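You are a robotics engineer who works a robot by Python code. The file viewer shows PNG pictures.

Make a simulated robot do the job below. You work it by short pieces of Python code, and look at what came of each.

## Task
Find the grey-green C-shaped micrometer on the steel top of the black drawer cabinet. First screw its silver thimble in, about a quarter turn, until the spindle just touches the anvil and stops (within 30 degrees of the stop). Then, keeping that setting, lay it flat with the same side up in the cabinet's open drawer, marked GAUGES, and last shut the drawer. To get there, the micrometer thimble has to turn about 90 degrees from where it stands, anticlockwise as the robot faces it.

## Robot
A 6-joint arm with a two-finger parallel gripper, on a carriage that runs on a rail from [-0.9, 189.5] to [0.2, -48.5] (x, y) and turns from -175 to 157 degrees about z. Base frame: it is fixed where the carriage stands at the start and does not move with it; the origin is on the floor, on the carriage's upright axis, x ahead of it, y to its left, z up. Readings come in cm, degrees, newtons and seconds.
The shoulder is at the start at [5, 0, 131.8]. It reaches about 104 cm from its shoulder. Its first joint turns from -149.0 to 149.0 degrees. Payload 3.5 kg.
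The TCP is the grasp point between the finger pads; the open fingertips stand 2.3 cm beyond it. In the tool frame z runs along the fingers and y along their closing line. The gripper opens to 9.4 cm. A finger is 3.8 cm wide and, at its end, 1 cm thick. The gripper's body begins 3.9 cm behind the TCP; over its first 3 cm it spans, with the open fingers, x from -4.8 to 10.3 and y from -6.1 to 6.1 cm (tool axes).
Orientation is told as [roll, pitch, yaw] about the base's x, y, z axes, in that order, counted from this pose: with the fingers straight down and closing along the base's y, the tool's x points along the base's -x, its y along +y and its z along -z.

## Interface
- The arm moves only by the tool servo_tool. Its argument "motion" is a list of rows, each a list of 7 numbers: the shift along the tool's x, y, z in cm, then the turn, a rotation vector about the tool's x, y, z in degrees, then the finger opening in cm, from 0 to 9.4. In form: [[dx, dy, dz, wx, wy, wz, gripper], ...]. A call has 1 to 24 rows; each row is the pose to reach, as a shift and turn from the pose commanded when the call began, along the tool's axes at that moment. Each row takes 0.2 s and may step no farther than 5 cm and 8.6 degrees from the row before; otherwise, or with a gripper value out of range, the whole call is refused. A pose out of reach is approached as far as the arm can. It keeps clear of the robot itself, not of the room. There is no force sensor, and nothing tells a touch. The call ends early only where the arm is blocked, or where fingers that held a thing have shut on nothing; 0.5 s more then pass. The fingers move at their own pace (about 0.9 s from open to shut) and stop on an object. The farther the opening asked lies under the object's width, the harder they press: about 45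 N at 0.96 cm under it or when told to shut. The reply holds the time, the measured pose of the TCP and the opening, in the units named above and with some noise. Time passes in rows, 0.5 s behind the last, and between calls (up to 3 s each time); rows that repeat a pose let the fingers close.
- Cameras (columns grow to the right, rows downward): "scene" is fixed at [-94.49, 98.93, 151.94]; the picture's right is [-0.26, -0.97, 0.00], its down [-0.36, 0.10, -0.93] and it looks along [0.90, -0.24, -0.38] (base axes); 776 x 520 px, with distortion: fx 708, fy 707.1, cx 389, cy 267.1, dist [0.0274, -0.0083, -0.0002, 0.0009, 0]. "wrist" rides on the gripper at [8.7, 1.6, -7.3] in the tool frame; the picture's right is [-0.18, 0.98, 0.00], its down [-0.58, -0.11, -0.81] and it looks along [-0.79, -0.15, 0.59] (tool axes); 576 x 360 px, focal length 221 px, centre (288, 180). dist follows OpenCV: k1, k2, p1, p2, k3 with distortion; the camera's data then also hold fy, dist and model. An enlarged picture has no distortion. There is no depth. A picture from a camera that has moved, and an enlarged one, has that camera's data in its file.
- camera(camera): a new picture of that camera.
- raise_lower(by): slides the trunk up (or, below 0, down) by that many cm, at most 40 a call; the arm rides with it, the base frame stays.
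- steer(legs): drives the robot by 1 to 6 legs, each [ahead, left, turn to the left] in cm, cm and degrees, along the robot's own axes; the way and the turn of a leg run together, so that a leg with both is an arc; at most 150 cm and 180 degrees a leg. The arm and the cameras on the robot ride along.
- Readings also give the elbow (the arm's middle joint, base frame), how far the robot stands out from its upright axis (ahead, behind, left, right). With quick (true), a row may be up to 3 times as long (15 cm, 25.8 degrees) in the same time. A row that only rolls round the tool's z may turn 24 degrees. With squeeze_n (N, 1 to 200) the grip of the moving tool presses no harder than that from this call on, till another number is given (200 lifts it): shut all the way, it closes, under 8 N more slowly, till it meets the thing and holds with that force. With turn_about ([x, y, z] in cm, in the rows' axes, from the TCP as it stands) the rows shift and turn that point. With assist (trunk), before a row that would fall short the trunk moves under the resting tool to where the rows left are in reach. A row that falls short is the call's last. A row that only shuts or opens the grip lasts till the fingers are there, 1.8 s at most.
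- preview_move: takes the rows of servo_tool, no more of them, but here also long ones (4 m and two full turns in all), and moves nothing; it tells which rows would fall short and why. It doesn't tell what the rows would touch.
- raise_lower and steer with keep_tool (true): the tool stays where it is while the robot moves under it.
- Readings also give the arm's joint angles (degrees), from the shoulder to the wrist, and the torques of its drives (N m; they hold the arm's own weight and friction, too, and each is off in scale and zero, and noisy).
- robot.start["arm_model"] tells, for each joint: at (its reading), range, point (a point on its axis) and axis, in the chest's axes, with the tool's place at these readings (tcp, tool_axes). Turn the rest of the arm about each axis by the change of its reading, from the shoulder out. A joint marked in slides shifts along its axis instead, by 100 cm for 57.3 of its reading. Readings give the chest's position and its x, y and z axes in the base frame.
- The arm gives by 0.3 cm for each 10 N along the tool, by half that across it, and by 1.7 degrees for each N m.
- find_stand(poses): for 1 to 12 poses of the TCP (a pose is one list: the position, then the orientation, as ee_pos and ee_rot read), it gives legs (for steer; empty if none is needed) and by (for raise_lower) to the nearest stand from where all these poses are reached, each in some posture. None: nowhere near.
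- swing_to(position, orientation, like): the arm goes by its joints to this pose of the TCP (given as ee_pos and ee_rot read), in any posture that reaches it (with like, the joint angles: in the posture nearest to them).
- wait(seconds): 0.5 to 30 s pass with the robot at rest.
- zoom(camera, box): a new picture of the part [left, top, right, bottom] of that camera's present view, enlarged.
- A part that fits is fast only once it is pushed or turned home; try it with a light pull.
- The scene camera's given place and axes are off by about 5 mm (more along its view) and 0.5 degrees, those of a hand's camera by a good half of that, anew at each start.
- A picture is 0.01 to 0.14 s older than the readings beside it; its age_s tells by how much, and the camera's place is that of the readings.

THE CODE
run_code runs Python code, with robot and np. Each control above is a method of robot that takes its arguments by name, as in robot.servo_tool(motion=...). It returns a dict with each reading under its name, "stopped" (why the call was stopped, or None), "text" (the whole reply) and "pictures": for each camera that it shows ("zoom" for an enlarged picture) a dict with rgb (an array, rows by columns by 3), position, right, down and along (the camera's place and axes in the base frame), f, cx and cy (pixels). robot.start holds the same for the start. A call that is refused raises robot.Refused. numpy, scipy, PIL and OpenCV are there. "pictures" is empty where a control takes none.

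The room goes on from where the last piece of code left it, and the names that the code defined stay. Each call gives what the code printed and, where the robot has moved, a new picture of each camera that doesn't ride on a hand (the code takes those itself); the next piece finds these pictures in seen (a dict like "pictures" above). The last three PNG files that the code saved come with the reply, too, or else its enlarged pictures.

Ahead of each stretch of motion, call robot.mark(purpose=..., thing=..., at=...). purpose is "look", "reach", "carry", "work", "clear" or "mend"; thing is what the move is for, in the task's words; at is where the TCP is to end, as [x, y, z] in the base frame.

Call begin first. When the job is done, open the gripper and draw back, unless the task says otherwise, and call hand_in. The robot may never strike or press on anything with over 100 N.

Request:
begin()

```text
The code runs in /workdir/runs/start0.
t: 0.0
ee_pos: [17.58, 51.21, 114.71]
ee_rot: [-0.1, -0.1, 0.1]
width: 9.41
joint angles: [-76.2, 0.0, 3.6, 3.6, 0.0, -90.0, 76.2]
joint torques: [-0.05, -0.23, 0.29, 0.25, 0.04, 0.0, -0.01]
elbow: [15.25, 41.6, 131.59]
trunk travel left (down, up): [-84.3, 12.7]
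robot x, y, heading: [-0.29, 0.07, -0.1]
stands out: [22.4, 28.7, 210.6, 69.6]
chest position: [-0.0, 0.11, 131.82]
chest axes: [[1.0, 0.0, 0.0], [0.0, 1.0, 0.0], [0.0, 0.0, 1.0]]
at 0 s; pictures: scene
```

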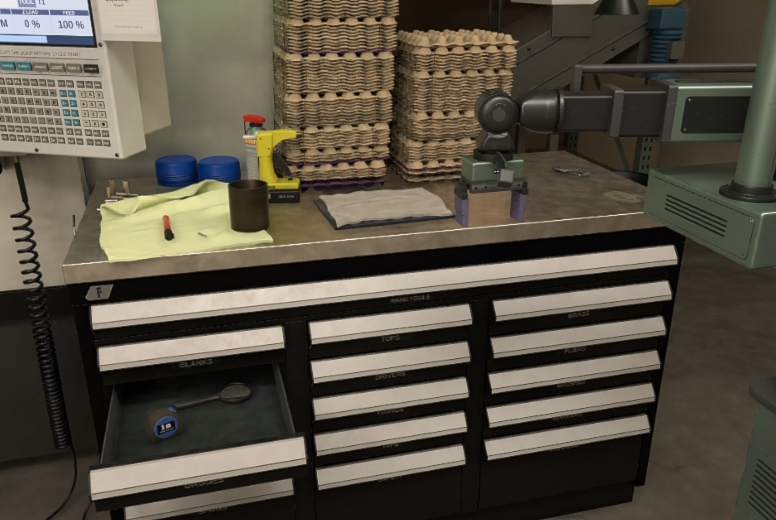

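```python
import pprint
from PIL import Image
s=robot.start
print(s.keys())
pprint.pprint({k:v for k,v in s.items() if k not in('pictures',)})
print({k:{kk:vv for kk,vv in v.items() if kk!='rgb'} for k,v in s['pictures'].items()})
z=robot.zoom(camera='scene',box=[530,145,620,205])
Image.fromarray(z['pictures']['zoom']['rgb']).save('a.png')
print({kk:vv for kk,vv in z['pictures']['zoom'].items() if kk!='rgb'})
w=robot.camera(camera='wrist')
Image.fromarray(w['pictures']['wrist']['rgb']).save('b.png')
print({kk:vv for kk,vv in w['pictures']['wrist'].items() if kk!='rgb'})
```

```text
dict_keys(['stopped', 'text', 't', 'ee_pos', 'ee_rot', 'width', 'joint angles', 'joint torques', 'elbow', 'trunk travel left (down, up)', 'robot x, y, heading', 'stands out', 'chest position', 'chest axes', 'pictures', 'arm_model'])
{'arm_model': {'at': [-76.2, 0.0, 3.64, 3.64, 0.01, -89.98, 76.18],
               'axis': [[0.0, 0.0, -1.0],
                        [0.0, 0.0, 0.0],
                        [0.2386, 0.9711, 0.0],
                        [0.2386, 0.9711, 0.0],
                        [0.2386, 0.9711, 0.0],
                        [0.9711, -0.2386, -0.0002],
                        [-0.0001, 0.0004, -1.0]],
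               'point': [[5.0, 0.0, -11.0],
                         [5.0, 0.0, 0.0],
                         [13.2, 33.36, 0.0],
                         [15.19, 41.48, 0.0],
                         [15.19, 41.48, 0.0],
                         [17.58, 51.19, 0.0],
                         [17.58, 51.19, -6.5]],
               'range': [[-147.0, 147.0],
                         [0.0, 0.0],
                         [0.0, 14.0],
                         [0.0, 14.0],
                         [-164.0, 164.0],
                         [-115.0, 115.0],
                         [-172.0, 172.0]],
               'slides': [False, False, True, True, False, False, False],
               'tcp': [17.57, 51.19, -17.2],
               'tool_axes': [[-1.0, -0.0003, 0.0001],
                             [-0.0003, 1.0, 0.0004],
                             [-0.0001, 0.0004, -1.0]]},
 'chest axes': [[1.0, 0.0, 0.0], [0.0, 1.0, 0.0], [0.0, 0.0, 1.0]],
 'chest position': [-0.0, 0.11, 131.82],
 'ee_pos': [17.58, 51.21, 114.71],
 'ee_rot': [-0.1, -0.1, 0.1],
 'elbow': [15.25, 41.6, 131.59],
 'joint angles': [-76.2, 0.0, 3.6, 3.6, 0.0, -90.0, 76.2],
 'joint torques': [-0.05, -0.23, 0.29, 0.25, 0.04, 0.0, -0.01],
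 'robot x, y, heading': [-0.29, 0.07, -0.1],
 'stands out': [22.4, 28.7, 210.6, 69.6],
 'stopped': None,
 't': 0.0,
 'text': 't: 0.0\n'
         'ee_pos: [17.58, 51.21, 114.71]\n'
         'ee_rot: [-0.1, -0.1, 0.1]\n'
         'width: 9.41\n'
         'joint angles: [-76.2, 0.0, 3.6, 3.6, 0.0, -90.0, 76.2]\n'
         'joint torques: [-0.05, -0.23, 0.29, 0.25, 0.04, 0.0, -0.01]\n'
         'elbow: [15.25, 41.6, 131.59]\n'
         'trunk travel left (down, up): [-84.3, 12.7]\n'
         'robot x, y, heading: [-0.29, 0.07, -0.1]\n'
         'stands out: [22.4, 28.7, 210.6, 69.6]\n'
         'chest position: [-0.0, 0.11, 131.82]\n'
         'chest axes: [[1.0, 0.0, 0.0], [0.0, 1.0, 0.0], [0.0, 0.0, 1.0]]',
 'trunk travel left (down, up)': [-84.3, 12.7],
 'width': 9.41}
{'scene': {'position': array([-94.49,  98.93, 151.94]), 'right': array([-0.2572, -0.9663,  0.    ]), 'down': array([-0.364 ,  0.0969, -0.9263]), 'along': array([ 0.8952, -0.2383, -0.3767]), 'f': 708.0, 'cx': 389.0, 'cy': 267.1, 'fy': 707.1, 'dist': array([ 0.0274, -0.0083, -0.0002,  0.0009,  0.    ]), 'model': 'radial', 'age_s': 0.044}, 'wrist': {'position': array([  8.94,  52.89, 121.84]), 'right': array([1.843e-01, 9.829e-01, 8.000e-04]), 'down': array([ 0.5814, -0.1097,  0.8062]), 'along': array([ 0.7925, -0.1481, -0.5916]), 'f': 221.4, 'cx': 288.0, 'cy': 180.0, 'age_s': 0.016}}
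{'position': array([-94.49,  98.93, 151.94]), 'right': array([-0.2572, -0.9663,  0.    ]), 'down': array([-0.364 ,  0.0969, -0.9263]), 'along': array([ 0.8952, -0.2383, -0.3767]), 'f': 6133.0, 'cx': -1217.8, 'cy': 1056.1, 'age_s': 0.044}
{'position': array([  8.94,  52.89, 121.84]), 'right': array([1.843e-01, 9.829e-01, 8.000e-04]), 'down': array([ 0.5814, -0.1097,  0.8062]), 'along': array([ 0.7925, -0.1481, -0.5916]), 'f': 221.4, 'cx': 288.0, 'cy': 180.0, 'age_s': 0.016}
at 0 s; pictures: a.png, b.png
```

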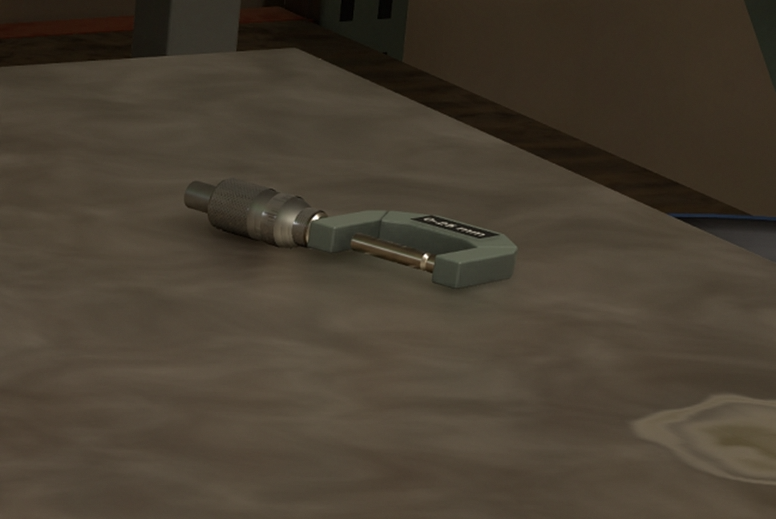

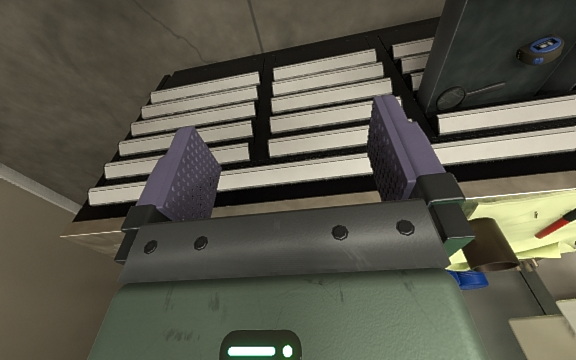

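```python
import cv2
from scipy.spatial.transform import Rotation as Rot
def ray(p,u,v):
    if 'dist' in p and p.get('dist') is not None:
        K=np.array([[p['f'],0,p['cx']],[0,p.get('fy',p['f']),p['cy']],[0,0,1]])
        x,y=cv2.undistortPoints(np.array([[[u,v]]],float),K,np.array(p['dist'],float))[0,0]
    else:
        x=(u-p['cx'])/p['f'];y=(v-p['cy'])/p['f']
    d=x*np.array(p['right'])+y*np.array(p['down'])+np.array(p['along'])
    return np.array(p['position'],float),d/np.linalg.norm(d)
def onz(p,u,v,z):
    o,d=ray(p,u,v);return o+d*(z-o[2])/d[2]
def onx(p,u,v,x):
    o,d=ray(p,u,v);return o+d*(x-o[0])/d[0]
def proj(p,P):
    q=np.array(P,float)-p['position'];c=np.array([q@p['right'],q@p['down'],q@p['along']])
    if 'dist' in p and p.get('dist') is not None:
        K=np.array([[p['f'],0,p['cx']],[0,p.get('fy',p['f']),p['cy']],[0,0,1]])
        return cv2.projectPoints(c.reshape(1,3),np.zeros(3),np.zeros(3),K,np.array(p['dist'],float))[0][0,0]
    return np.array([p['cx']+p['f']*c[0]/c[2],p['cy']+p['f']*c[1]/c[2]])
def tri(*rays):
    A=np.zeros((3,3));b=np.zeros(3)
    for o,d in rays:
        M=np.eye(3)-np.outer(d,d);A+=M;b+=M@o
    P=np.linalg.solve(A,b)
    return P,[round(float(np.linalg.norm(np.cross(P-o,d))),2) for o,d in rays]
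def zm(cam,box,name=None):
    p=robot.zoom(camera=cam,box=box)['pictures']['zoom']
    if name: Image.fromarray(p['rgb']).save(name)
    return p
np.set_printoptions(precision=2,suppress=True)
S0=s['pictures']['scene'];W0=w['pictures']['wrist'];Zm0=z['pictures']['zoom']
Zd=zm('scene',[70,340,330,520],'a.png')
Wd=zm('wrist',[376,0,576,140],'b.png')
Wm=zm('wrist',[426,180,576,300],'c.png')
```

```text
at 0 s; pictures: a.png, b.png, c.png
```

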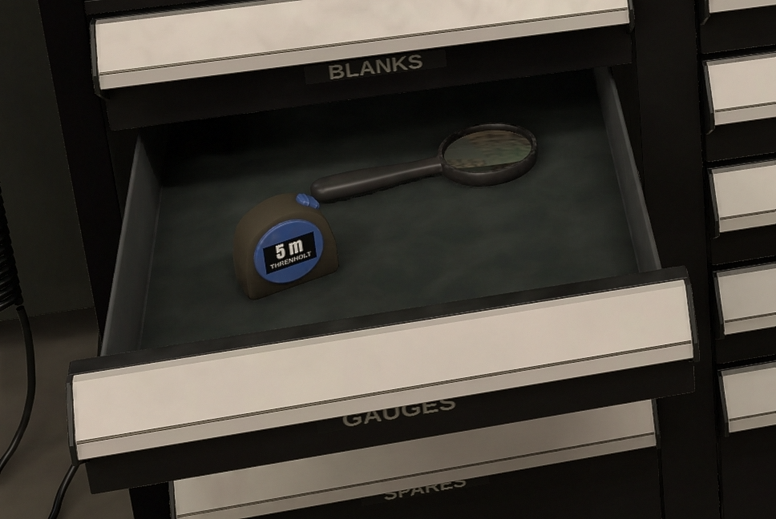

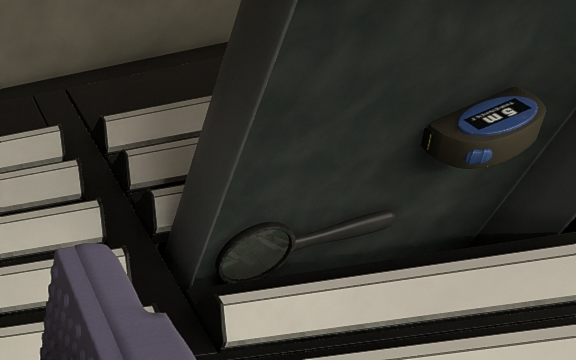

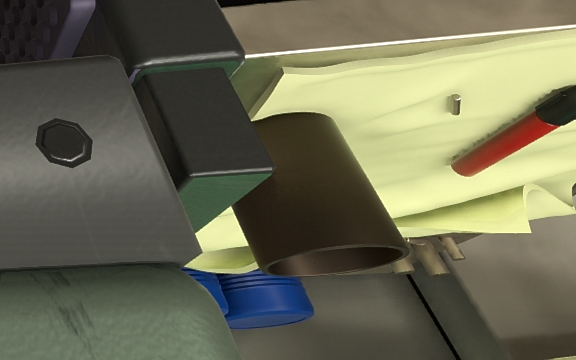

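```python
Zc=zm('scene',[140,170,290,270],'a.png')
print('mag centre',tri(ray(Zd,488,149),ray(Wd,254,253)))
print('mag handle end',tri(ray(Zd,312,189),ray(Wd,396,217)))
print('tape 5m',tri(ray(Zd,289,250),ray(Wd,493,117)))
print('tape btn',tri(ray(Zd,308,200),ray(Wd,479,157)))
print('blank handle r',tri(ray(Zd,629,23),ray(Wd,220,296)))
Zr=zm('scene',[560,180,720,290],'b.png')
Wr=zm('wrist',[40,150,200,260],'c.png')
```

```text
mag centre (array([60.09, 96.96, 58.06]), [0.09, 0.09])
mag handle end (array([ 57.72, 111.42,  58.15]), [0.25, 0.25])
tape 5m (array([ 45.92, 112.7 ,  60.27]), [0.2, 0.2])
tape btn (array([ 48.09, 111.06,  63.21]), [0.29, 0.29])
blank handle r (array([53.04, 85.2 , 72.51]), [0.36, 0.36])
at 0 s; pictures: a.png, b.png, c.png
```

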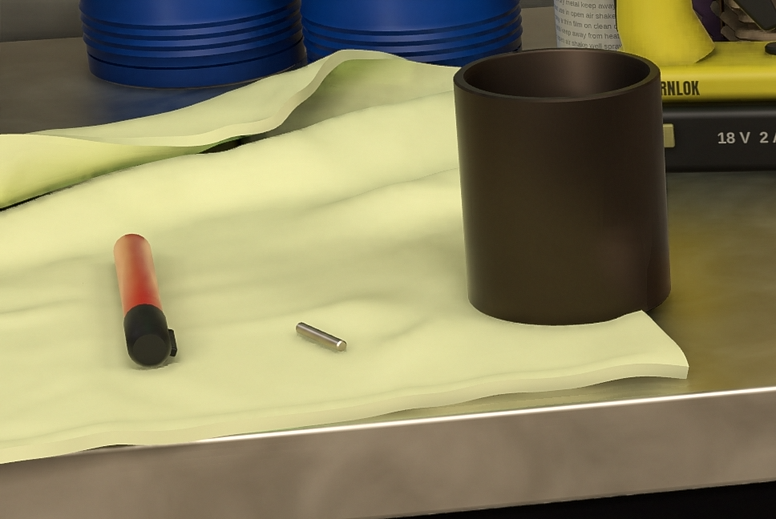

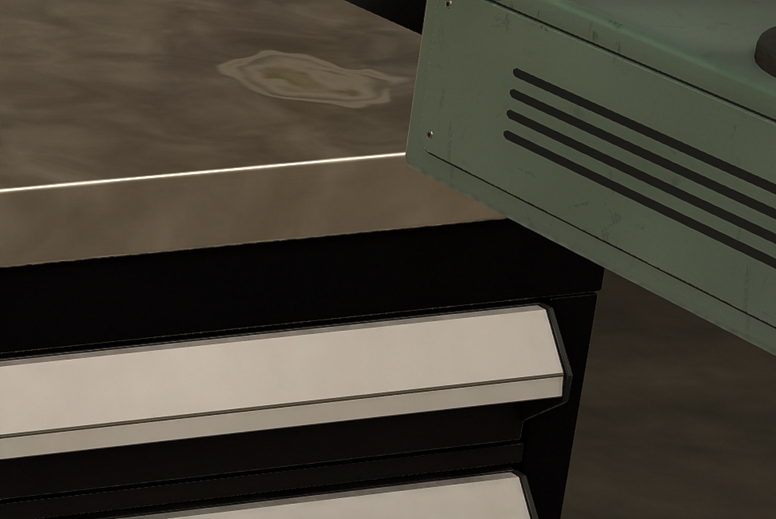

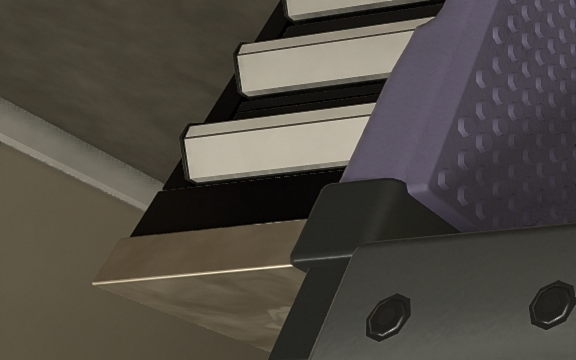

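```python
print('pin',tri(ray(Zc,321,336),ray(Wm,456,104)))
print('pen end',tri(ray(Zc,131,244),ray(Wm,459,170)))
print('handle',tri(ray(Zr,562,375),ray(Wr,187,138)))
# front edge line: planes
def plane(p,a,b):
    o,d1=ray(p,*a);_,d2=ray(p,*b);n=np.cross(d1,d2);n/=np.linalg.norm(n);return n,n@o
o,d1=ray(Zc,210,440);_,d2=ray(Zr,400,154);n=np.cross(d1,d2);c=n@o
for p,uv in[(Wr,(94,284)),(Wr,(290,265)),(Wm,(250,56)),(Wm,(570,27))]:
    oo,d=ray(p,*uv);print(oo+d*(c-n@oo)/(n@d))
for zz in (95,96,97):
    print(zz,[onz(Zm0,u,v,zz) for u,v in[(190,194),(240,208),(315,229),(355,243),(428,262),(455,272)]])
```

```text
pin (array([ 64.79, 100.88,  97.81]), [0.22, 0.22])
pen end (array([ 78.47, 109.18,  98.41]), [0.16, 0.16])
handle (array([ 55.19, -19.82,  83.14]), [0.25, 0.25])
[ 63.08 -32.4   94.09]
[61.93 -8.82 94.47]
[59.44 85.45 95.19]
[ 59.3  106.27  95.19]
95 [array([110.48, -10.5 ,  95.  ]), array([108.07, -11.33,  95.  ]), array([104.52, -12.53,  95.  ]), array([102.3 , -12.97,  95.  ]), array([ 99.18, -14.2 ,  95.  ]), array([ 97.66, -14.44,  95.  ])]
96 [array([106.88,  -8.58,  96.  ]), array([104.51,  -9.39,  96.  ]), array([101.03, -10.58,  96.  ]), array([ 98.85, -11.  ,  96.  ]), array([ 95.78, -12.22,  96.  ]), array([ 94.29, -12.45,  96.  ])]
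97 [array([103.28,  -6.66,  97.  ]), array([100.95,  -7.45,  97.  ]), array([97.53, -8.62, 97.  ]), array([95.39, -9.04, 97.  ]), array([ 92.37, -10.23,  97.  ]), array([ 90.91, -10.46,  97.  ])]
at 0 s; pictures: none, as the robot has not moved
```

```python
Zg=zm('scene',[400,80,620,235],'a.png')
Zf=zm('scene',[440,160,550,235],'b.png')
for y in(-4.7,4.7):
  for x in(-1.9,1.9):
    print(x,y,proj(Zf,[17.58+x,51.21+y,112.41]))
Zm1=zm('scene',[548,156,594,187],'c.png')
```

```text
-1.9 -4.7 [523.67 408.39]
1.9 -4.7 [463.82 364.75]
-1.9 4.7 [179.61 438.44]
1.9 4.7 [127.91 393.22]
at 0 s; pictures: a.png, b.png, c.png
```

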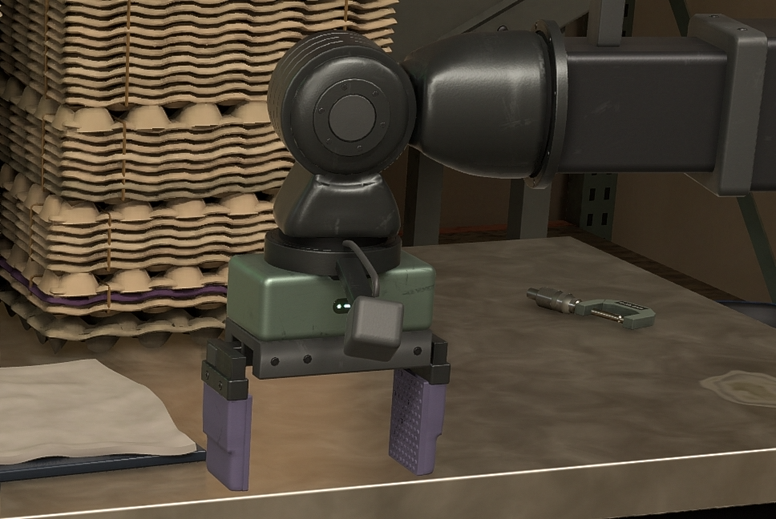

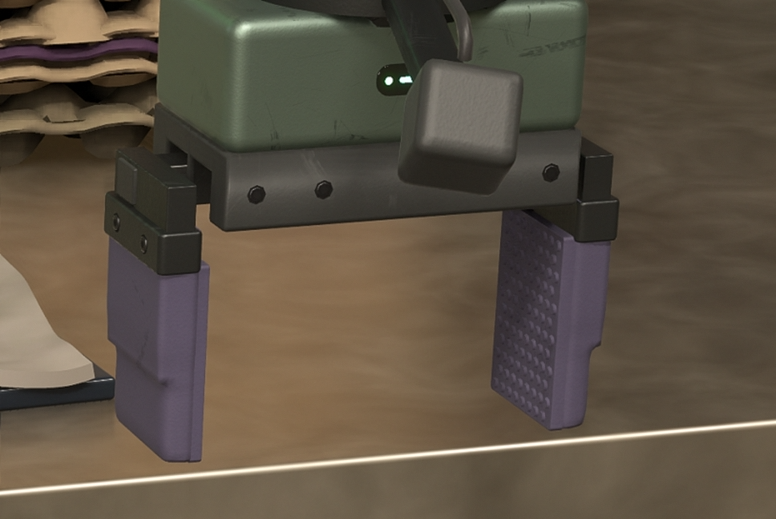

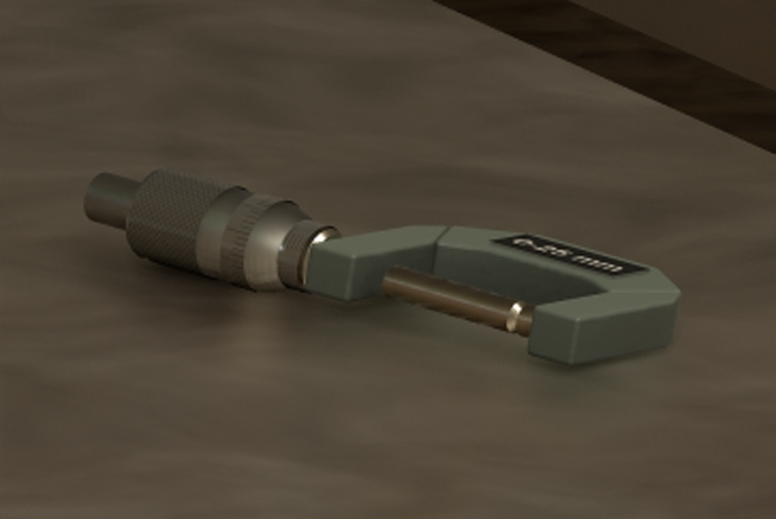

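```python
obs=[((-1.9,-4.7),(551,430)),((1.9,-4.7),(491,386)),((-1.9,4.7),(202,461))]
A=[];B=[]
for (x,y),uv in obs:
    o,d=ray(Zf,*uv);P=np.array([17.58+x,51.21+y,112.41])-o
    A.append(P/np.linalg.norm(P));B.append(d)
a=np.mean(A,0);b=np.mean(B,0);a/=np.linalg.norm(a);b/=np.linalg.norm(b)
Rc=Rot.from_rotvec(np.cross(b,a));print(np.degrees(Rc.as_rotvec()))
def fx(p):
    q=dict(p)
    for k in('right','down','along'): q[k]=Rc.apply(p[k])
    return q
print('pin',tri(ray(fx(Zc),321,336),ray(Wm,456,104)))
print('pen end',tri(ray(fx(Zc),131,244),ray(Wm,459,170)))
print('handle',tri(ray(fx(Zr),562,375),ray(Wr,187,138)))
print('mag centre',tri(ray(fx(Zd),488,149),ray(Wd,254,253)))
print('mag handle end',tri(ray(fx(Zd),312,189),ray(Wd,396,217)))
print('tape 5m',tri(ray(fx(Zd),289,250),ray(Wd,493,117)))
print('blank handle r',tri(ray(fx(Zd),629,23),ray(Wd,220,296)))
o,d1=ray(fx(Zc),210,440);_,d2=ray(fx(Zr),400,154);n=np.cross(d1,d2);c=n@o
for p,uv in[(Wr,(94,284)),(Wr,(290,265)),(Wm,(250,56)),(Wm,(570,27))]:
    oo,d=ray(p,*uv);print(oo+d*(c-n@oo)/(n@d))
for zz in (96,97,98):
    print(zz,[onz(fx(Zm0),u,v,zz) for u,v in[(190,194),(240,208),(315,229),(355,243),(428,262),(455,272)]])
for zz in (95,96,97):
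    print(zz,onz(fx(Zc),210,440,zz),onz(fx(Zr),400,154,zz),onz(fx(Zm0),297,48,zz),onz(fx(Zm0),776,265,zz),onz(fx(Zm0),0,68,zz), 'eggs',onz(fx(S0),405,181,zz),onz(fx(S0),460,178,zz))
```

```text
[-0.01 -0.25  0.29]
pin (array([ 65.78, 101.66,  97.83]), [0.19, 0.19])
pen end (array([ 79.73, 110.12,  98.42]), [0.25, 0.25])
handle (array([ 53.19, -16.73,  84.97]), [0.07, 0.07])
mag centre (array([60.54, 97.43, 58.19]), [0.45, 0.45])
mag handle end (array([ 58.19, 111.97,  58.21]), [0.27, 0.27])
tape 5m (array([ 46.29, 113.19,  60.38]), [0.29, 0.29])
blank handle r (array([53.52, 85.65, 72.63]), [0.16, 0.16])
[ 56.24 -21.63  97.59]
[55.53 -1.37 97.77]
[54.45 82.23 97.82]
[ 54.57 101.25  97.7 ]
96 [array([111.03,  -9.33,  96.  ]), array([108.58, -10.15,  96.  ]), array([104.99, -11.34,  96.  ]), array([102.75, -11.77,  96.  ]), array([ 99.58, -12.99,  96.  ]), array([ 98.05, -13.22,  96.  ])]
97 [array([107.35,  -7.4 ,  97.  ]), array([104.95,  -8.2 ,  97.  ]), array([101.43,  -9.37,  97.  ]), array([99.22, -9.79, 97.  ]), array([ 96.11, -10.98,  97.  ]), array([ 94.61, -11.22,  97.  ])]
98 [array([103.68,  -5.46,  98.  ]), array([101.32,  -6.25,  98.  ]), array([97.86, -7.4 , 98.  ]), array([95.69, -7.81, 98.  ]), array([92.64, -8.98, 98.  ]), array([91.17, -9.21, 98.  ])]
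95 [ 61.93 106.72  95.  ] [ 63.26 -11.61  95.  ] [136.73 -27.25  95.  ] [ 99.4  -27.09  95.  ] [136.46 -13.54  95.  ] eggs [110.72  40.36  95.  ] [109.75  22.7   95.  ]
96 [ 59.18 106.58  96.  ] [60.49 -9.67 96.  ] [132.67 -25.03  96.  ] [ 95.99 -24.88  96.  ] [132.41 -11.57  96.  ] eggs [107.12  41.39  96.  ] [106.17  24.04  96.  ]
97 [ 56.43 106.44  97.  ] [57.72 -7.73 97.  ] [128.61 -22.82  97.  ] [ 92.59 -22.66  97.  ] [128.35  -9.59  97.  ] eggs [103.51  42.42  97.  ] [102.58  25.38  97.  ]
at 0 s; pictures: none, as the robot has not moved
```

```python
from scipy.optimize import least_squares
from scipy.spatial.transform import Slerp
R0=np.diag([-1.,1,-1])
def Rof(rpy): return Rot.from_euler('xyz',rpy,degrees=True).as_matrix()@R0
def rpy(R): return Rot.from_matrix(R@R0.T).as_euler('xyz',degrees=True)
def rv(ax,deg):
    ax=np.array(ax,float);return Rot.from_rotvec(ax/np.linalg.norm(ax)*np.radians(deg)).as_matrix()
def ik(P,R,cy=0.,cx=0.):
    W=np.array(P)-17.2*R[:,2];d=W[:2]-[5+cx,cy];r=np.hypot(*d);az=np.degrees(np.arctan2(d[1],d[0]))
    Rl=rv([0,0,1],-az)@R;zt=Rl[:,2]
    j6=-np.degrees(np.arccos(zt[0]));j5=np.degrees(np.arctan2(zt[1],-zt[2]))
    M=(rv([1,0,0],j5)@rv([0,-1,0],j6+90)).T@Rl@R0.T
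    j7=-np.degrees(np.arctan2(M[1,0],M[0,0]))
    return np.array([-az,r,W[2],j5,j6,j7])
print(ik(s['ee_pos'],Rof(s['ee_rot'])))
cmd={'P':np.array(s['ee_pos'],float),'R':Rof([0,0,0]),'g':9.4}
def rows_of(poses):
    out=[]
    for P,R,g in poses:
        out.append([*map(float,cmd['R'].T@(np.array(P)-cmd['P'])),*map(float,np.degrees(Rot.from_matrix(cmd['R'].T@R).as_rotvec())),float(g)])
    return out
def steps(poses):
    pp=[(cmd['P'],cmd['R'],0)]+list(poses)
    return max(np.linalg.norm(b[0]-a[0]) for a,b in zip(pp,pp[1:])),max(np.degrees(Rot.from_matrix(a[1].T@b[1]).magnitude()) for a,b in zip(pp,pp[1:]))
log=[]
def go(poses,**kw):
    r=robot.servo_tool(motion=rows_of(poses),**kw)
    cmd['P'],cmd['R'],cmd['g']=np.array(poses[-1][0],float),poses[-1][1],poses[-1][2]
    log.append(r)
    print('stopped',r['stopped'],'| pos',r['ee_pos'],'cmd',cmd['P'],'| rot',r['ee_rot'],'cmd',rpy(cmd['R']),'| w',r['width'],'| tq',r['joint torques'])
    return r
def line(P,R,g,n,start=None,ease=True):
    P0,Ra,g0=start if start else (cmd['P'],cmd['R'],cmd['g'])
    sl=Slerp([0,1],Rot.from_matrix([Ra,R]));out=[]
    for i in range(1,n+1):
        t=i/n
        if ease: t=0.5*t+0.5*(3*t*t-2*t**3)
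        t=min(t,1)
        out.append((P0+(np.array(P)-P0)*t,sl(t).as_matrix(),g0+(g-g0)*t))
    return out
def Rthim(yaw,th,phi):
    # flipped hand leaning outward by th, rolled phi about the screw-in direction
    return rv([0,0,1],yaw)@rv([-1,0,0],phi)@rv([0,-1,0],th)@rv([0,0,1],180)@R0
T=np.array([100.3,-5.7,98.3])
for th in(30,35,40):
  for phi in(-20,0,20):
    R=Rthim(17,th,phi);P=T-R@np.array([-1.9,0,2.3])+rv([0,0,1],17)@rv([-1,0,0],phi)@[0,0,-.4]
    print(th,phi,P,ik(P,R))
```

```text
[-76.24  52.75 131.91  -0.12 -90.07  76.14]
30 -20 [101.03  -6.39 100.69] [  8.77  90.35 114.69  30.75 -71.25 154.44]
30 0 [100.77  -5.56 100.84] [  5.27  87.92 115.74  12.34 -62.44 154.7 ]
30 20 [100.52  -4.72 100.69] [  1.58  85.84 114.69  -8.49 -55.37 158.66]
35 -20 [100.78  -6.47 100.72] [  9.04  88.86 113.96  33.19 -66.9  153.35]
35 0 [100.53  -5.63 100.87] [  5.65  86.51 114.96  15.09 -58.04 153.01]
35 20 [100.27  -4.79 100.72] [  2.08  84.48 113.96  -5.73 -50.68 156.61]
40 -20 [100.54  -6.55 100.73] [  9.28  87.42 113.11  35.82 -62.59 152.05]
40 0 [100.28  -5.71 100.88] [  6.02  85.18 114.06  18.17 -53.73 150.98]
40 20 [100.02  -4.86 100.73] [  2.61  83.22 113.11  -2.48 -46.1  154.05]
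at 0 s; pictures: none, as the robot has not moved
```

```python
P1=np.array([87.,-1.,112.5]);P0=cmd['P'].copy()
path=[];n=24
w_=np.ones(n);w_[:3]=[.35,.65,.9];w_[-3:]=[.9,.65,.35];ts=np.cumsum(w_)/w_.sum()
for t in ts:
    R=rv([0,0,1],17)@rv([0,-1,0],35*t)@rv([0,0,1],-17-163*t)@R0
    path.append((P0+(P1-P0)*t,R,9.4+(6.0-9.4)*t))
print(steps(path))
for p in path[::3]+[path[-1]]: print(ik(p[0],p[1]))
print(robot.preview_move(motion=rows_of(path))['text'])
```

```text
(np.float64(3.9857883953150353), np.float64(7.647252782423697))
[-74.95  52.11 131.87  -0.48 -89.7   77.57]
[-64.97  48.4  131.56  -3.46 -86.88  86.75]
[-51.67  46.21 131.08  -5.42 -82.22  96.15]
[-37.86  46.69 130.48  -5.18 -76.67 105.01]
[-25.04  49.77 129.76  -2.77 -71.09 114.48]
[-14.18  55.04 128.92   1.25 -66.11 125.33]
[ -5.49  61.96 127.98   6.25 -61.89 137.76]
[  1.13  69.78 126.96  11.59 -58.46 151.11]
[  3.06  72.67 126.59  13.51 -57.4  155.97]
would fall short: row 5, 6, 7, 8, 9, 10, 11, 12, 13, 14, 15, 16, 17, 18, 19, 20, 21, 22, 23, 24 (row 5: the arm can't take that pose from this posture; short by 2.0 cm and 4.0 degrees; no clear posture reaches the last pose from here; with assist the robot looks for a place from which the rows are in reach)
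at 0 s; pictures: scene
```

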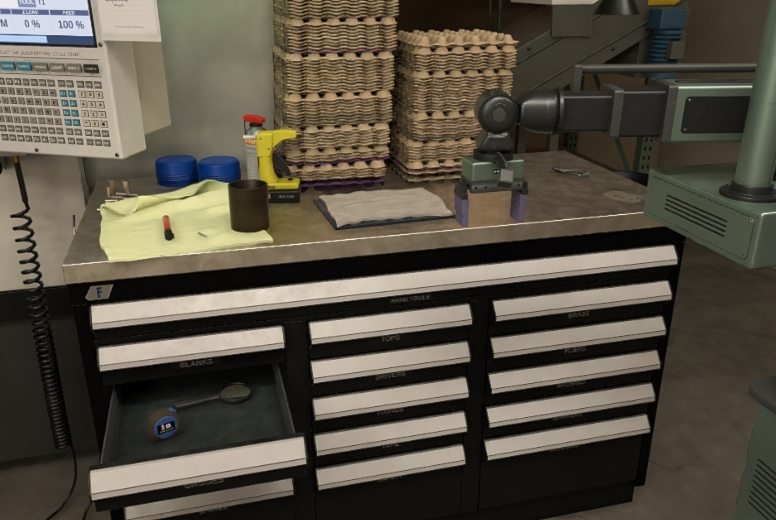

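```python
def pv(poses): 
    return robot.preview_move(motion=rows_of(poses))['text']
for dz in(-0.5,-1,-2,-4,-8,3):
    print(dz,pv([(P0+[0,0,dz],cmd['R'],9.4)]))
print('in',pv([(P0+[-1.5,-6,0],cmd['R'],9.4)]))
path2=[]
for (P,R,g) in path:
    P=P.copy();P[2]=P0[2]+17.2+17.2*R[2,2];path2.append((P,R,g))
print(path2[-1][0],pv(path2))
print(robot.find_stand(poses=[[*P1,*rpy(path[-1][1])]]))
```

```text
-0.5 would fall short: row 1 (row 1: the arm can't take that pose from this posture; short by 0.5 cm and 0.0 degrees; no clear posture reaches the last pose from here; with assist the robot looks for a place from which the rows are in reach)
-1 would fall short: row 1 (row 1: the arm can't take that pose from this posture; short by 1.0 cm and 0.0 degrees; no clear posture reaches the last pose from here; with assist the robot looks for a place from which the rows are in reach)
-2 would fall short: row 1 (row 1: the arm can't take that pose from this posture; short by 2.0 cm and 0.0 degrees; no clear posture reaches the last pose from here; with assist the robot looks for a place from which the rows are in reach)
-4 would fall short: row 1 (row 1: the arm can't take that pose from this posture; short by 3.9 cm and 0.0 degrees; no clear posture reaches the last pose from here; with assist the robot looks for a place from which the rows are in reach)
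-8 would fall short: row 1 (row 1: the arm can't take that pose from this posture; short by 7.9 cm and 0.0 degrees; no clear posture reaches the last pose from here; with assist the robot looks for a place from which the rows are in reach)
3 would fall short: row 1 (row 1: the arm can't take that pose from this posture; short by 3.1 cm and 0.0 degrees; no clear posture reaches the last pose from here; with assist the robot looks for a place from which the rows are in reach)
in every row is in reach
[ 87.    -1.   117.82] every row is in reach
{'stopped': None, 'text': 'legs: None\nby: None', 'legs': None, 'by': None, 'pictures': {}}
at 0 s; pictures: scene
```

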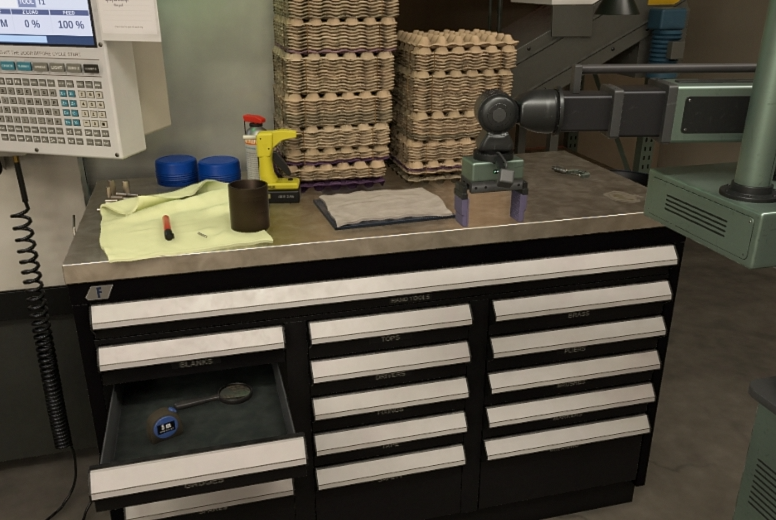

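```python
P1=np.array([89.,-3.,0]);path=[]
for i,t in enumerate(ts):
    R=rv([0,0,1],17)@rv([0,-1,0],35*t)@rv([0,0,1],-17-163*t)@R0
    P=P0+(P1-P0)*t;P[2]=131.85+17.2*R[2,2]-{22:0.4,23:1.0}.get(i,0)
    path.append((P,R,9.4+(6.0-9.4)*t))
print(steps(path))
robot.mark(purpose='reach',thing='micrometer thimble',at=[float(v) for v in path[-1][0]])
r=go(path);print(r['text'])
V1=robot.camera(camera='wrist')['pictures']['wrist'];Image.fromarray(V1['rgb']).save('a.png')
```

```text
(np.float64(4.120551166608922), np.float64(7.647252782423697))
stopped None | pos [81.28, 2.95, 117.15] cmd [ 89.    -3.   116.76] | rot [10.5, 29.4, -142.4] cmd [   0.   35. -163.] | w 6.38 | tq [-0.16, -0.22, -0.18, 0.06, 0.08, 0.57, -0.05]
t: 4.7
ee_pos: [81.28, 2.95, 117.15]
ee_rot: [10.5, 29.4, -142.4]
width: 6.38
joint angles: [-0.3, 0.0, 7.9, 7.9, 9.9, -60.4, 142.8]
joint torques: [-0.16, -0.22, -0.18, 0.06, 0.08, 0.57, -0.05]
elbow: [62.82, 0.49, 131.89]
out of reach, approached as far as the arm can: row 21 (row 21: the arm can't take that pose from this posture; short by 2.0 cm and 4.0 degrees)
joints allow a turn about the tool's z of: [30.0, -310.0]
trunk travel left (down, up): [-84.3, 12.7]
robot x, y, heading: [-0.29, 0.07, -0.1]
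stands out: [86.6, 28.7, 210.6, 69.6]
chest position: [0.01, 0.11, 131.85]
chest axes: [[1.0, 0.0, -0.0001], [0.0, 1.0, 0.0], [0.0001, 0.0, 1.0]]
at 5 s; pictures: scene, a.png
```

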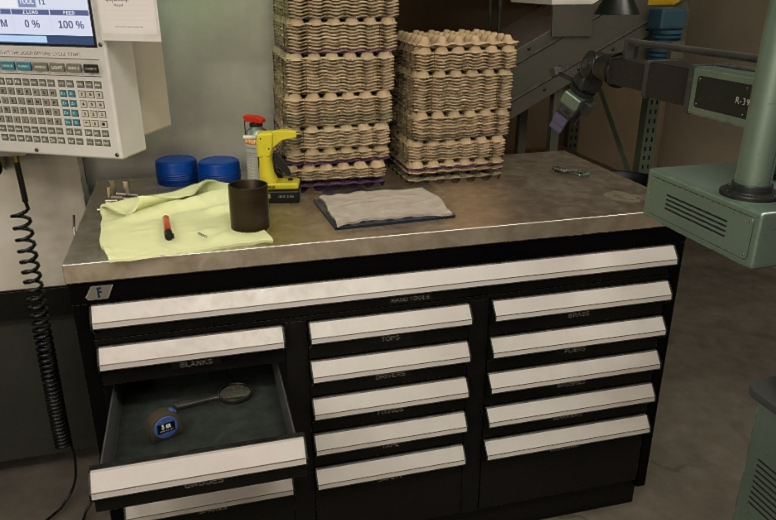

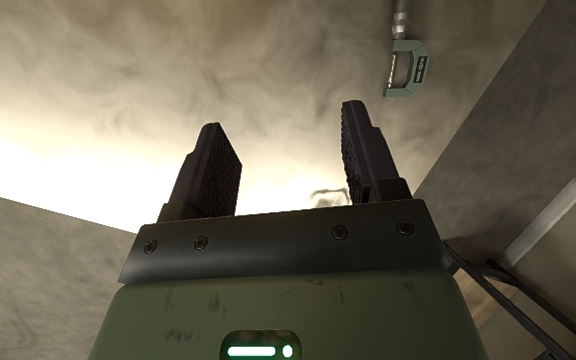

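```python
for p in path[18:]: print(p[0],rpy(p[1]),round(p[2],2),ik(p[0],p[1]))
print(ik(r['ee_pos'],Rof(r['ee_rot'])))
V1z=zm('wrist',[330,0,490,110],'a.png')
c=robot.camera(camera='wrist');print(c.keys(),c['text'])
def sync(r):
    cmd['P']=np.array(r['ee_pos'],float);cmd['R']=Rof(r['ee_rot'])
sync(r);cmd['g']=6.38
for dz in(-0.4,-0.3,-0.2,-0.1,0,0.1,0.2,0.3,0.4):
    print(dz,pv([(cmd['P']+[0,0,dz],cmd['R'],6.4)]))
for k in range(20,24): print(k,pv([path[k]]))
```

```text
[ 76.22   6.7  116.77] [  14.96   24.83 -130.53] 6.61 [ -3.87  63.46 131.85   7.1  -62.08 135.94]
[ 79.5    4.21 117.01] [  12.2    28.   -138.26] 6.45 [ -1.45  66.21 131.85   8.92 -60.88 140.44]
[ 82.78   1.72 117.26] [   8.7    30.86 -146.39] 6.3 [  0.78  69.08 131.85  10.78 -59.74 145.09]
[ 85.72  -0.51 117.49] [   4.9    33.07 -154.07] 6.16 [  2.62  71.75 131.85  12.48 -58.77 149.4 ]
[ 87.85  -2.13 117.26] [   1.79   34.4  -159.83] 6.05 [  3.87  73.72 131.45  13.73 -58.1  152.57]
[ 89.    -3.   116.76] [   0.   35. -163.] 6.0 [  4.51  74.8  130.85  14.4  -57.75 154.3 ]
[ -0.31  67.79 131.88   9.77 -60.37 142.88]
dict_keys(['stopped', 'text', 'taken', 'pictures']) taken
-0.4 would fall short: row 1 (row 1: the arm can't take that pose from this posture; short by 0.5 cm and 0.0 degrees; no clear posture reaches the last pose from here; with assist the robot looks for a place from which the rows are in reach)
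-0.3 would fall short: row 1 (row 1: the arm can't take that pose from this posture; short by 0.4 cm and 0.0 degrees; no clear posture reaches the last pose from here; it does with the tool turned by [-13.0, 3.0, -7.0] degrees about the base axes; with assist the robot looks for a place from which the rows are in reach)
-0.2 every row is in reach
-0.1 every row is in reach
0 every row is in reach
0.1 every row is in reach
0.2 every row is in reach
0.3 every row is in reach
0.4 every row is in reach
20 every row is in reach
21 every row is in reach
22 would fall short: row 1 (row 1: the arm can't take that pose from this posture; short by 4.1 cm and 8.0 degrees; no clear posture reaches the last pose from here; with assist the robot looks for a place from which the rows are in reach)
23 would fall short: row 1 (row 1: the arm can't take that pose from this posture; short by 7.6 cm and 14.0 degrees; no clear posture reaches the last pose from here; it does with the tool turned by [-11.0, 8.0, -6.0] degrees about the base axes; with assist the robot looks for a place from which the rows are in reach)
at 5 s; pictures: scene, a.png
```

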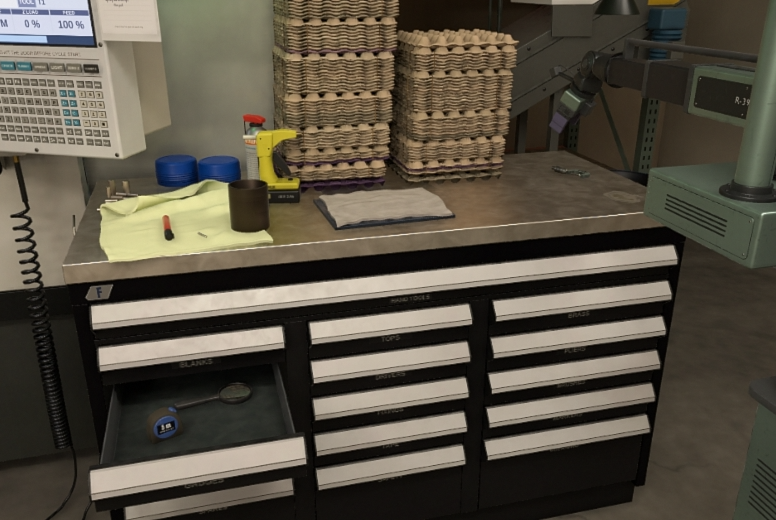

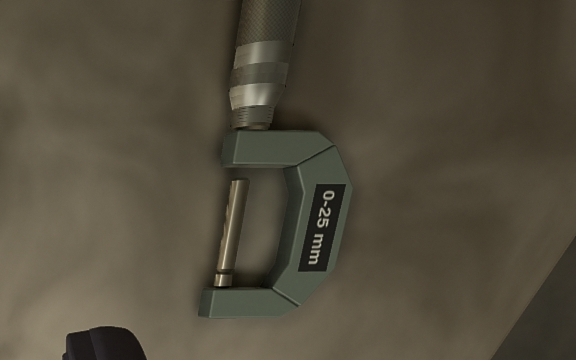

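```python
V1b=zm('wrist',[355,35,460,101],'a.png')
V1c=zm('wrist',[355,0,451,60],'b.png')
for nm,a,b in[('anvil corner',(576,326),(198,316)),('label c',(570,255),(322,227)),('label 1',(492,239),(316,184)),('label 2',(532,233),(346,184)),('label3',(650,270),(327,271)),('label4',(610,277),(298,271)),('gap',(519,319),(225,273)),('spindle end',(390,280),(240,180))]:
    print(nm,tri(ray(fx(Zm1),*a),ray(V1z,*b)))
```

```text
anvil corner (array([88.97, -8.04, 98.81]), [0.02, 0.02])
label c (array([ 93.47, -10.49,  98.97]), [0.09, 0.09])
label 1 (array([94.48, -9.34, 99.12]), [0.09, 0.09])
label 2 (array([ 94.94, -10.44,  99.05]), [0.06, 0.06])
label3 (array([ 92.34, -11.62,  98.89]), [0.11, 0.11])
label4 (array([ 91.89, -10.52,  98.94]), [0.13, 0.13])
gap (array([90.8 , -8.09, 98.54]), [0.18, 0.18])
spindle end (array([93.6 , -6.81, 98.68]), [0.16, 0.16])
at 5 s; pictures: a.png, b.png
```

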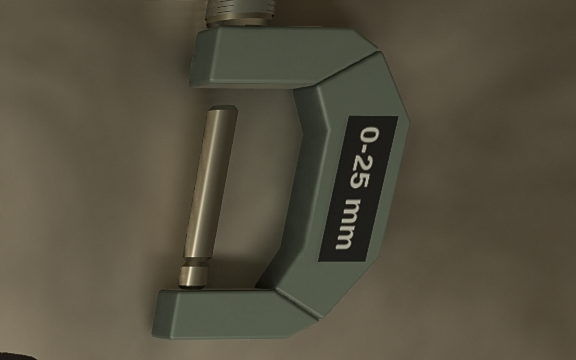

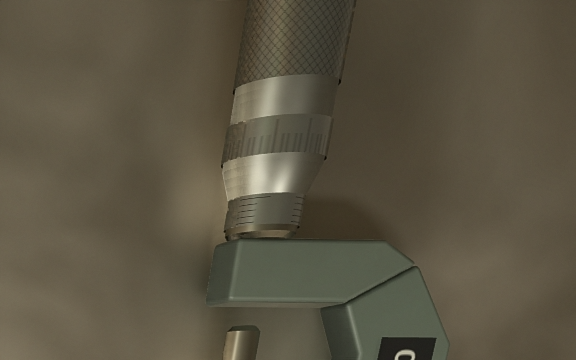

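```python
a0=onz(V1b,194,275,98.35);a1=onz(V1c,263,215,98.55);a2=onz(V1c,288,85,98.6);a3=onz(V1c,303,2,98.62)
print(a0,a1,a2,a3,np.degrees(np.arctan2(*(a3-a0)[1::-1])))
print('dia',np.linalg.norm(onz(V1c,234,85,98.6)-onz(V1c,341,85,98.6)))
yaw=np.degrees(np.arctan2(*(a3-a0)[1::-1]))
T=a3.copy()
for th in(30,35,40):
  for phi in(-17,0,17):
    R=Rthim(yaw,th,phi);P=T-R@np.array([-1.9,0,2.3])+rv([0,0,1],yaw)@rv([-1,0,0],phi)@[0,0,-.3]
    print(th,phi,P,ik(P,R))
```

```text
[90.56 -8.42 98.35] [95.39 -6.28 98.55] [97.3 -5.5 98.6] [98.45 -5.02 98.62] 23.35652282646858
dia 2.0624988079894964
30 -17 [ 99.21  -5.53 101.15] [  8.36  88.99 115.39  30.   -73.01 148.29]
30 0 [ 98.91  -4.82 101.26] [  5.47  86.4  116.16  15.55 -64.02 147.57]
30 17 [ 98.6   -4.11 101.15] [  2.4   84.05 115.39  -0.74 -55.92 149.88]
35 -17 [ 98.98  -5.64 101.18] [  8.76  87.58 114.65  32.95 -68.99 147.  ]
35 0 [ 98.67  -4.92 101.29] [  5.96  85.07 115.38  18.92 -59.99 145.57]
35 17 [ 98.36  -4.21 101.18] [  3.    82.78 114.65   2.93 -51.66 147.23]
40 -17 [ 98.74  -5.75 101.19] [  9.12  86.21 113.79  36.09 -65.04 145.5 ]
40 0 [ 98.43  -5.03 101.3 ] [  6.45  83.81 114.48  22.64 -56.1  143.22]
40 17 [ 98.12  -4.31 101.19] [  3.62  81.61 113.79   7.16 -47.59 144.02]
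at 5 s; pictures: none, as the robot has not moved
```

```python
def level(P,R,wz):
    P=np.array(P,float);P[2]=wz+17.2*R[2,2];return P
def wz_now(): return cmd['P'][2]-17.2*cmd['R'][2,2]
def lev(poses):
    wz=wz_now();return [(level(P,R,wz),R,g) for P,R,g in poses]
T=np.array([98.0,-5.2,98.6])
R=Rthim(yaw,33,-16);P=T-R@np.array([-1.9,0,2.3])+rv([0,0,1],yaw)@rv([-1,0,0],-16)@[0,0,-.3]
print(ik(P,R))
path=lev(line(P,R,4.0,8));print(steps(path));t=pv(path);print(t)
if t.startswith('every'):
    robot.mark(purpose='reach',thing='micrometer thimble',at=[float(v) for v in P])
    r=go(path);print(r['text'])
    V2=robot.camera(camera='wrist')['pictures']['wrist'];Image.fromarray(V2['rgb']).save('a.png')
    u,v=proj(V2,[96,-6,98.6]);print(u,v)
    for i in range(3):
        q=robot.camera(camera='wrist')['pictures']['wrist'];print(q['position'],q['along']*100)
```

```text
[  8.61  87.57 115.03  31.   -70.14 147.25]
(np.float64(2.994765063407807), np.float64(4.156596658944234))
every row is in reach
stopped None | pos [98.32, -5.81, 117.99] cmd [ 98.6   -5.74 118.02] | rot [-18.4, 31.9, -166.3] cmd [ -18.88   31.57 -166.79] | w 3.9 | tq [0.24, -0.22, 0.31, 0.37, 0.67, 0.26, -0.03]
t: 7.4
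ee_pos: [98.32, -5.81, 117.99]
ee_rot: [-18.4, 31.9, -166.3]
width: 3.9
joint angles: [8.6, 0.0, 13.5, 13.5, 30.9, -69.8, 146.8]
joint torques: [0.24, -0.22, 0.31, 0.37, 0.67, 0.26, -0.03]
elbow: [81.44, -11.37, 131.6]
out of reach, approached as far as the arm can: row 8 (row 8: joint 2, 3 at its end (1 is at the shoulder); short by 0.4 cm and 0.0 degrees)
joints allow a turn about the tool's z of: [20.0, -320.0]
trunk travel left (down, up): [-84.3, 12.7]
robot x, y, heading: [-0.29, 0.07, -0.1]
stands out: [105.3, 28.7, 210.6, 69.6]
chest position: [-0.02, 0.07, 131.71]
chest axes: [[1.0, 0.0, 0.0], [0.0, 1.0, 0.0], [0.0, 0.0, 1.0]]
338.3178534838586 137.4483539621116
[103.23  -8.59 127.83] [-46.57  22.5  -85.58]
[103.23  -8.59 127.83] [-46.57  22.5  -85.58]
[103.23  -8.59 127.83] [-46.57  22.5  -85.58]
at 7 s; pictures: scene, a.png
```

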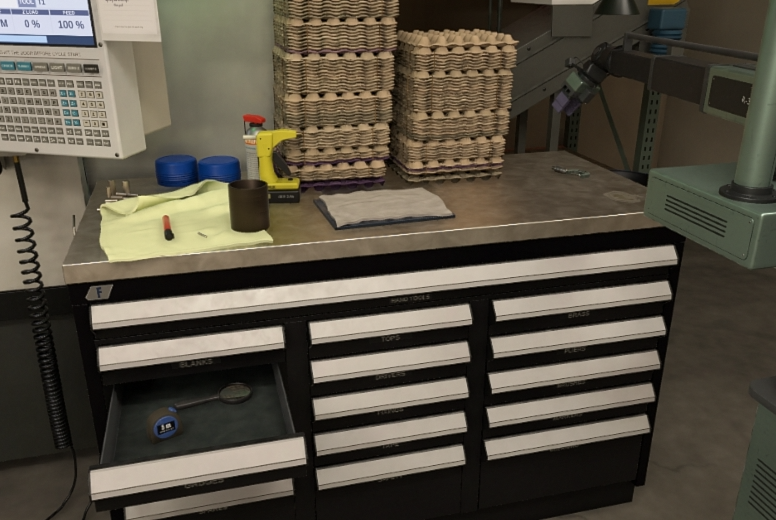

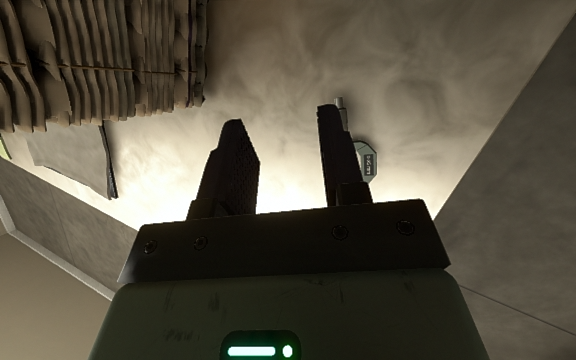

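```python
sync(r)
V2z=zm('wrist',[290,88,450,188],'a.png')
r=robot.raise_lower(by=-12);print(r['text']);sync(r)
V3=robot.camera(camera='wrist')['pictures']['wrist'];Image.fromarray(V3['rgb']).save('b.png')
V3z=zm('wrist',[190,80,400,211],'c.png');r3=r
```

```text
t: 9.3
ee_pos: [98.29, -5.74, 106.02]
ee_rot: [-18.4, 32.0, -166.4]
width: 3.9
joint angles: [8.6, 0.0, 13.5, 13.5, 30.9, -69.8, 146.8]
joint torques: [0.03, -0.22, 0.07, 0.18, 0.54, 0.25, -0.01]
elbow: [81.23, -11.81, 120.09]
trunk travel left (down, up): [-72.3, 24.7]
robot x, y, heading: [-0.29, 0.07, -0.1]
stands out: [105.3, 28.7, 210.6, 69.6]
chest position: [0.04, -0.05, 119.78]
chest axes: [[1.0, 0.0, 0.0001], [0.0, 1.0, 0.0], [-0.0001, 0.0, 1.0]]
at 9 s; pictures: scene, a.png, b.png, c.png
```

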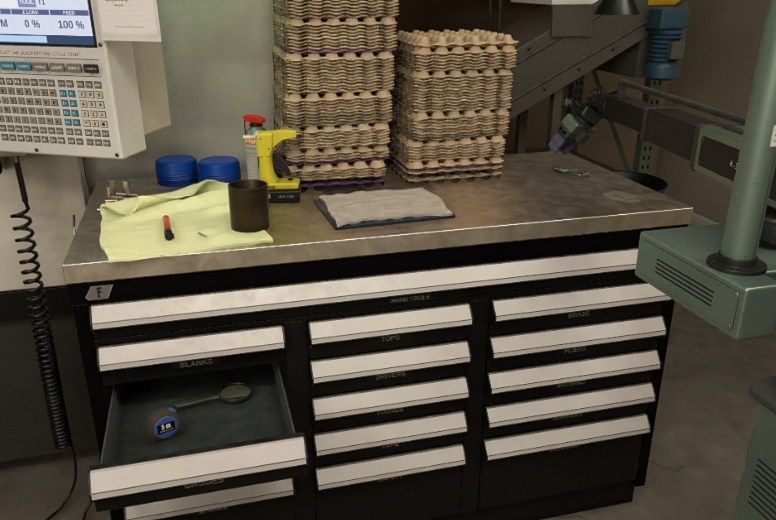

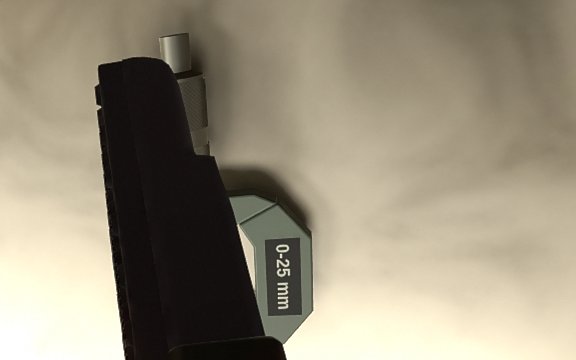

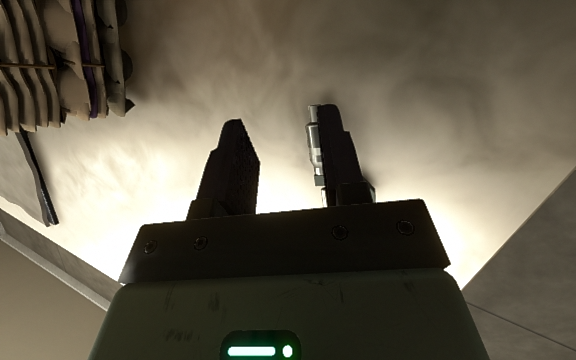

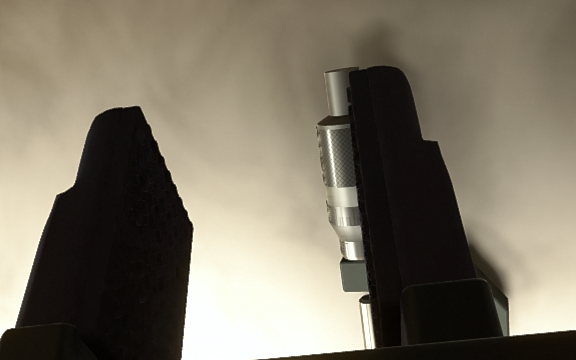

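```python
for a,b in[((347,116),(264,239)),((398,116),(300,238)),((366,262),(302,315)),((318,262),(268,316))]:
    print(tri(ray(V1b,*a),ray(V2z,*b)))
def corners(r):
    R=Rof(r['ee_rot']);P=np.array(r['ee_pos']);h=r['width']/2
    return {(x,y):P+R@[x,y,2.3] for x in(-1.9,1.9) for y in(-h-1,-h,h,h+1)}
def show(p,name,pts=(),gam=1.0,up=1):
    im=(255*(p['rgb']/255.)**gam).astype(np.uint8)
    im=cv2.resize(im,None,fx=up,fy=up,interpolation=cv2.INTER_CUBIC) if up>1 else im.copy()
    for P in pts:
        u,v=proj(p,P)*up
        if abs(u)<5000 and abs(v)<5000: cv2.circle(im,(int(round(u)),int(round(v))),2,(255,0,0),-1)
    Image.fromarray(im).save(name)
S3=zm('scene',[525,130,610,187]);C=corners(r3)
show(fx(S3),'a.png',C.values(),0.7)
show(V3z,'b.png',C.values(),0.5,2)
for k,P in C.items(): print(k,P,proj(fx(S3),P),proj(V3z,P))
```

```text
(array([94.79, -9.83, 98.18]), [0.07, 0.07])
(array([ 95.26, -10.94,  98.16]), [0.05, 0.05])
(array([ 92.52, -12.14,  98.1 ]), [0.06, 0.06])
(array([ 92.05, -11.05,  98.15]), [0.06, 0.06])
(-1.9, -2.95) [ 96.54  -2.54 103.95] [281.25 220.11] [162.43 229.4 ]
(-1.9, -1.95) [ 96.93  -3.42 103.68] [299.49 224.02] [202.41 224.4 ]
(-1.9, 1.95) [ 98.43  -6.86 102.64] [369.55 239.04] [366.49 203.9 ]
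(-1.9, 2.95) [ 98.82  -7.75 102.37] [387.25 242.83] [410.78 198.37]
(1.9, -2.95) [ 99.67  -1.78 105.97] [222.2  141.33] [ 98.53 102.94]
(1.9, -1.95) [100.06  -2.66 105.7 ] [240.45 145.44] [148.15  95.  ]
(1.9, 1.95) [101.56  -6.11 104.65] [310.6  161.25] [354.57  61.99]
(1.9, 2.95) [101.95  -6.99 104.39] [328.32 165.24] [411.08  52.95]
at 9 s; pictures: a.png, b.png
```

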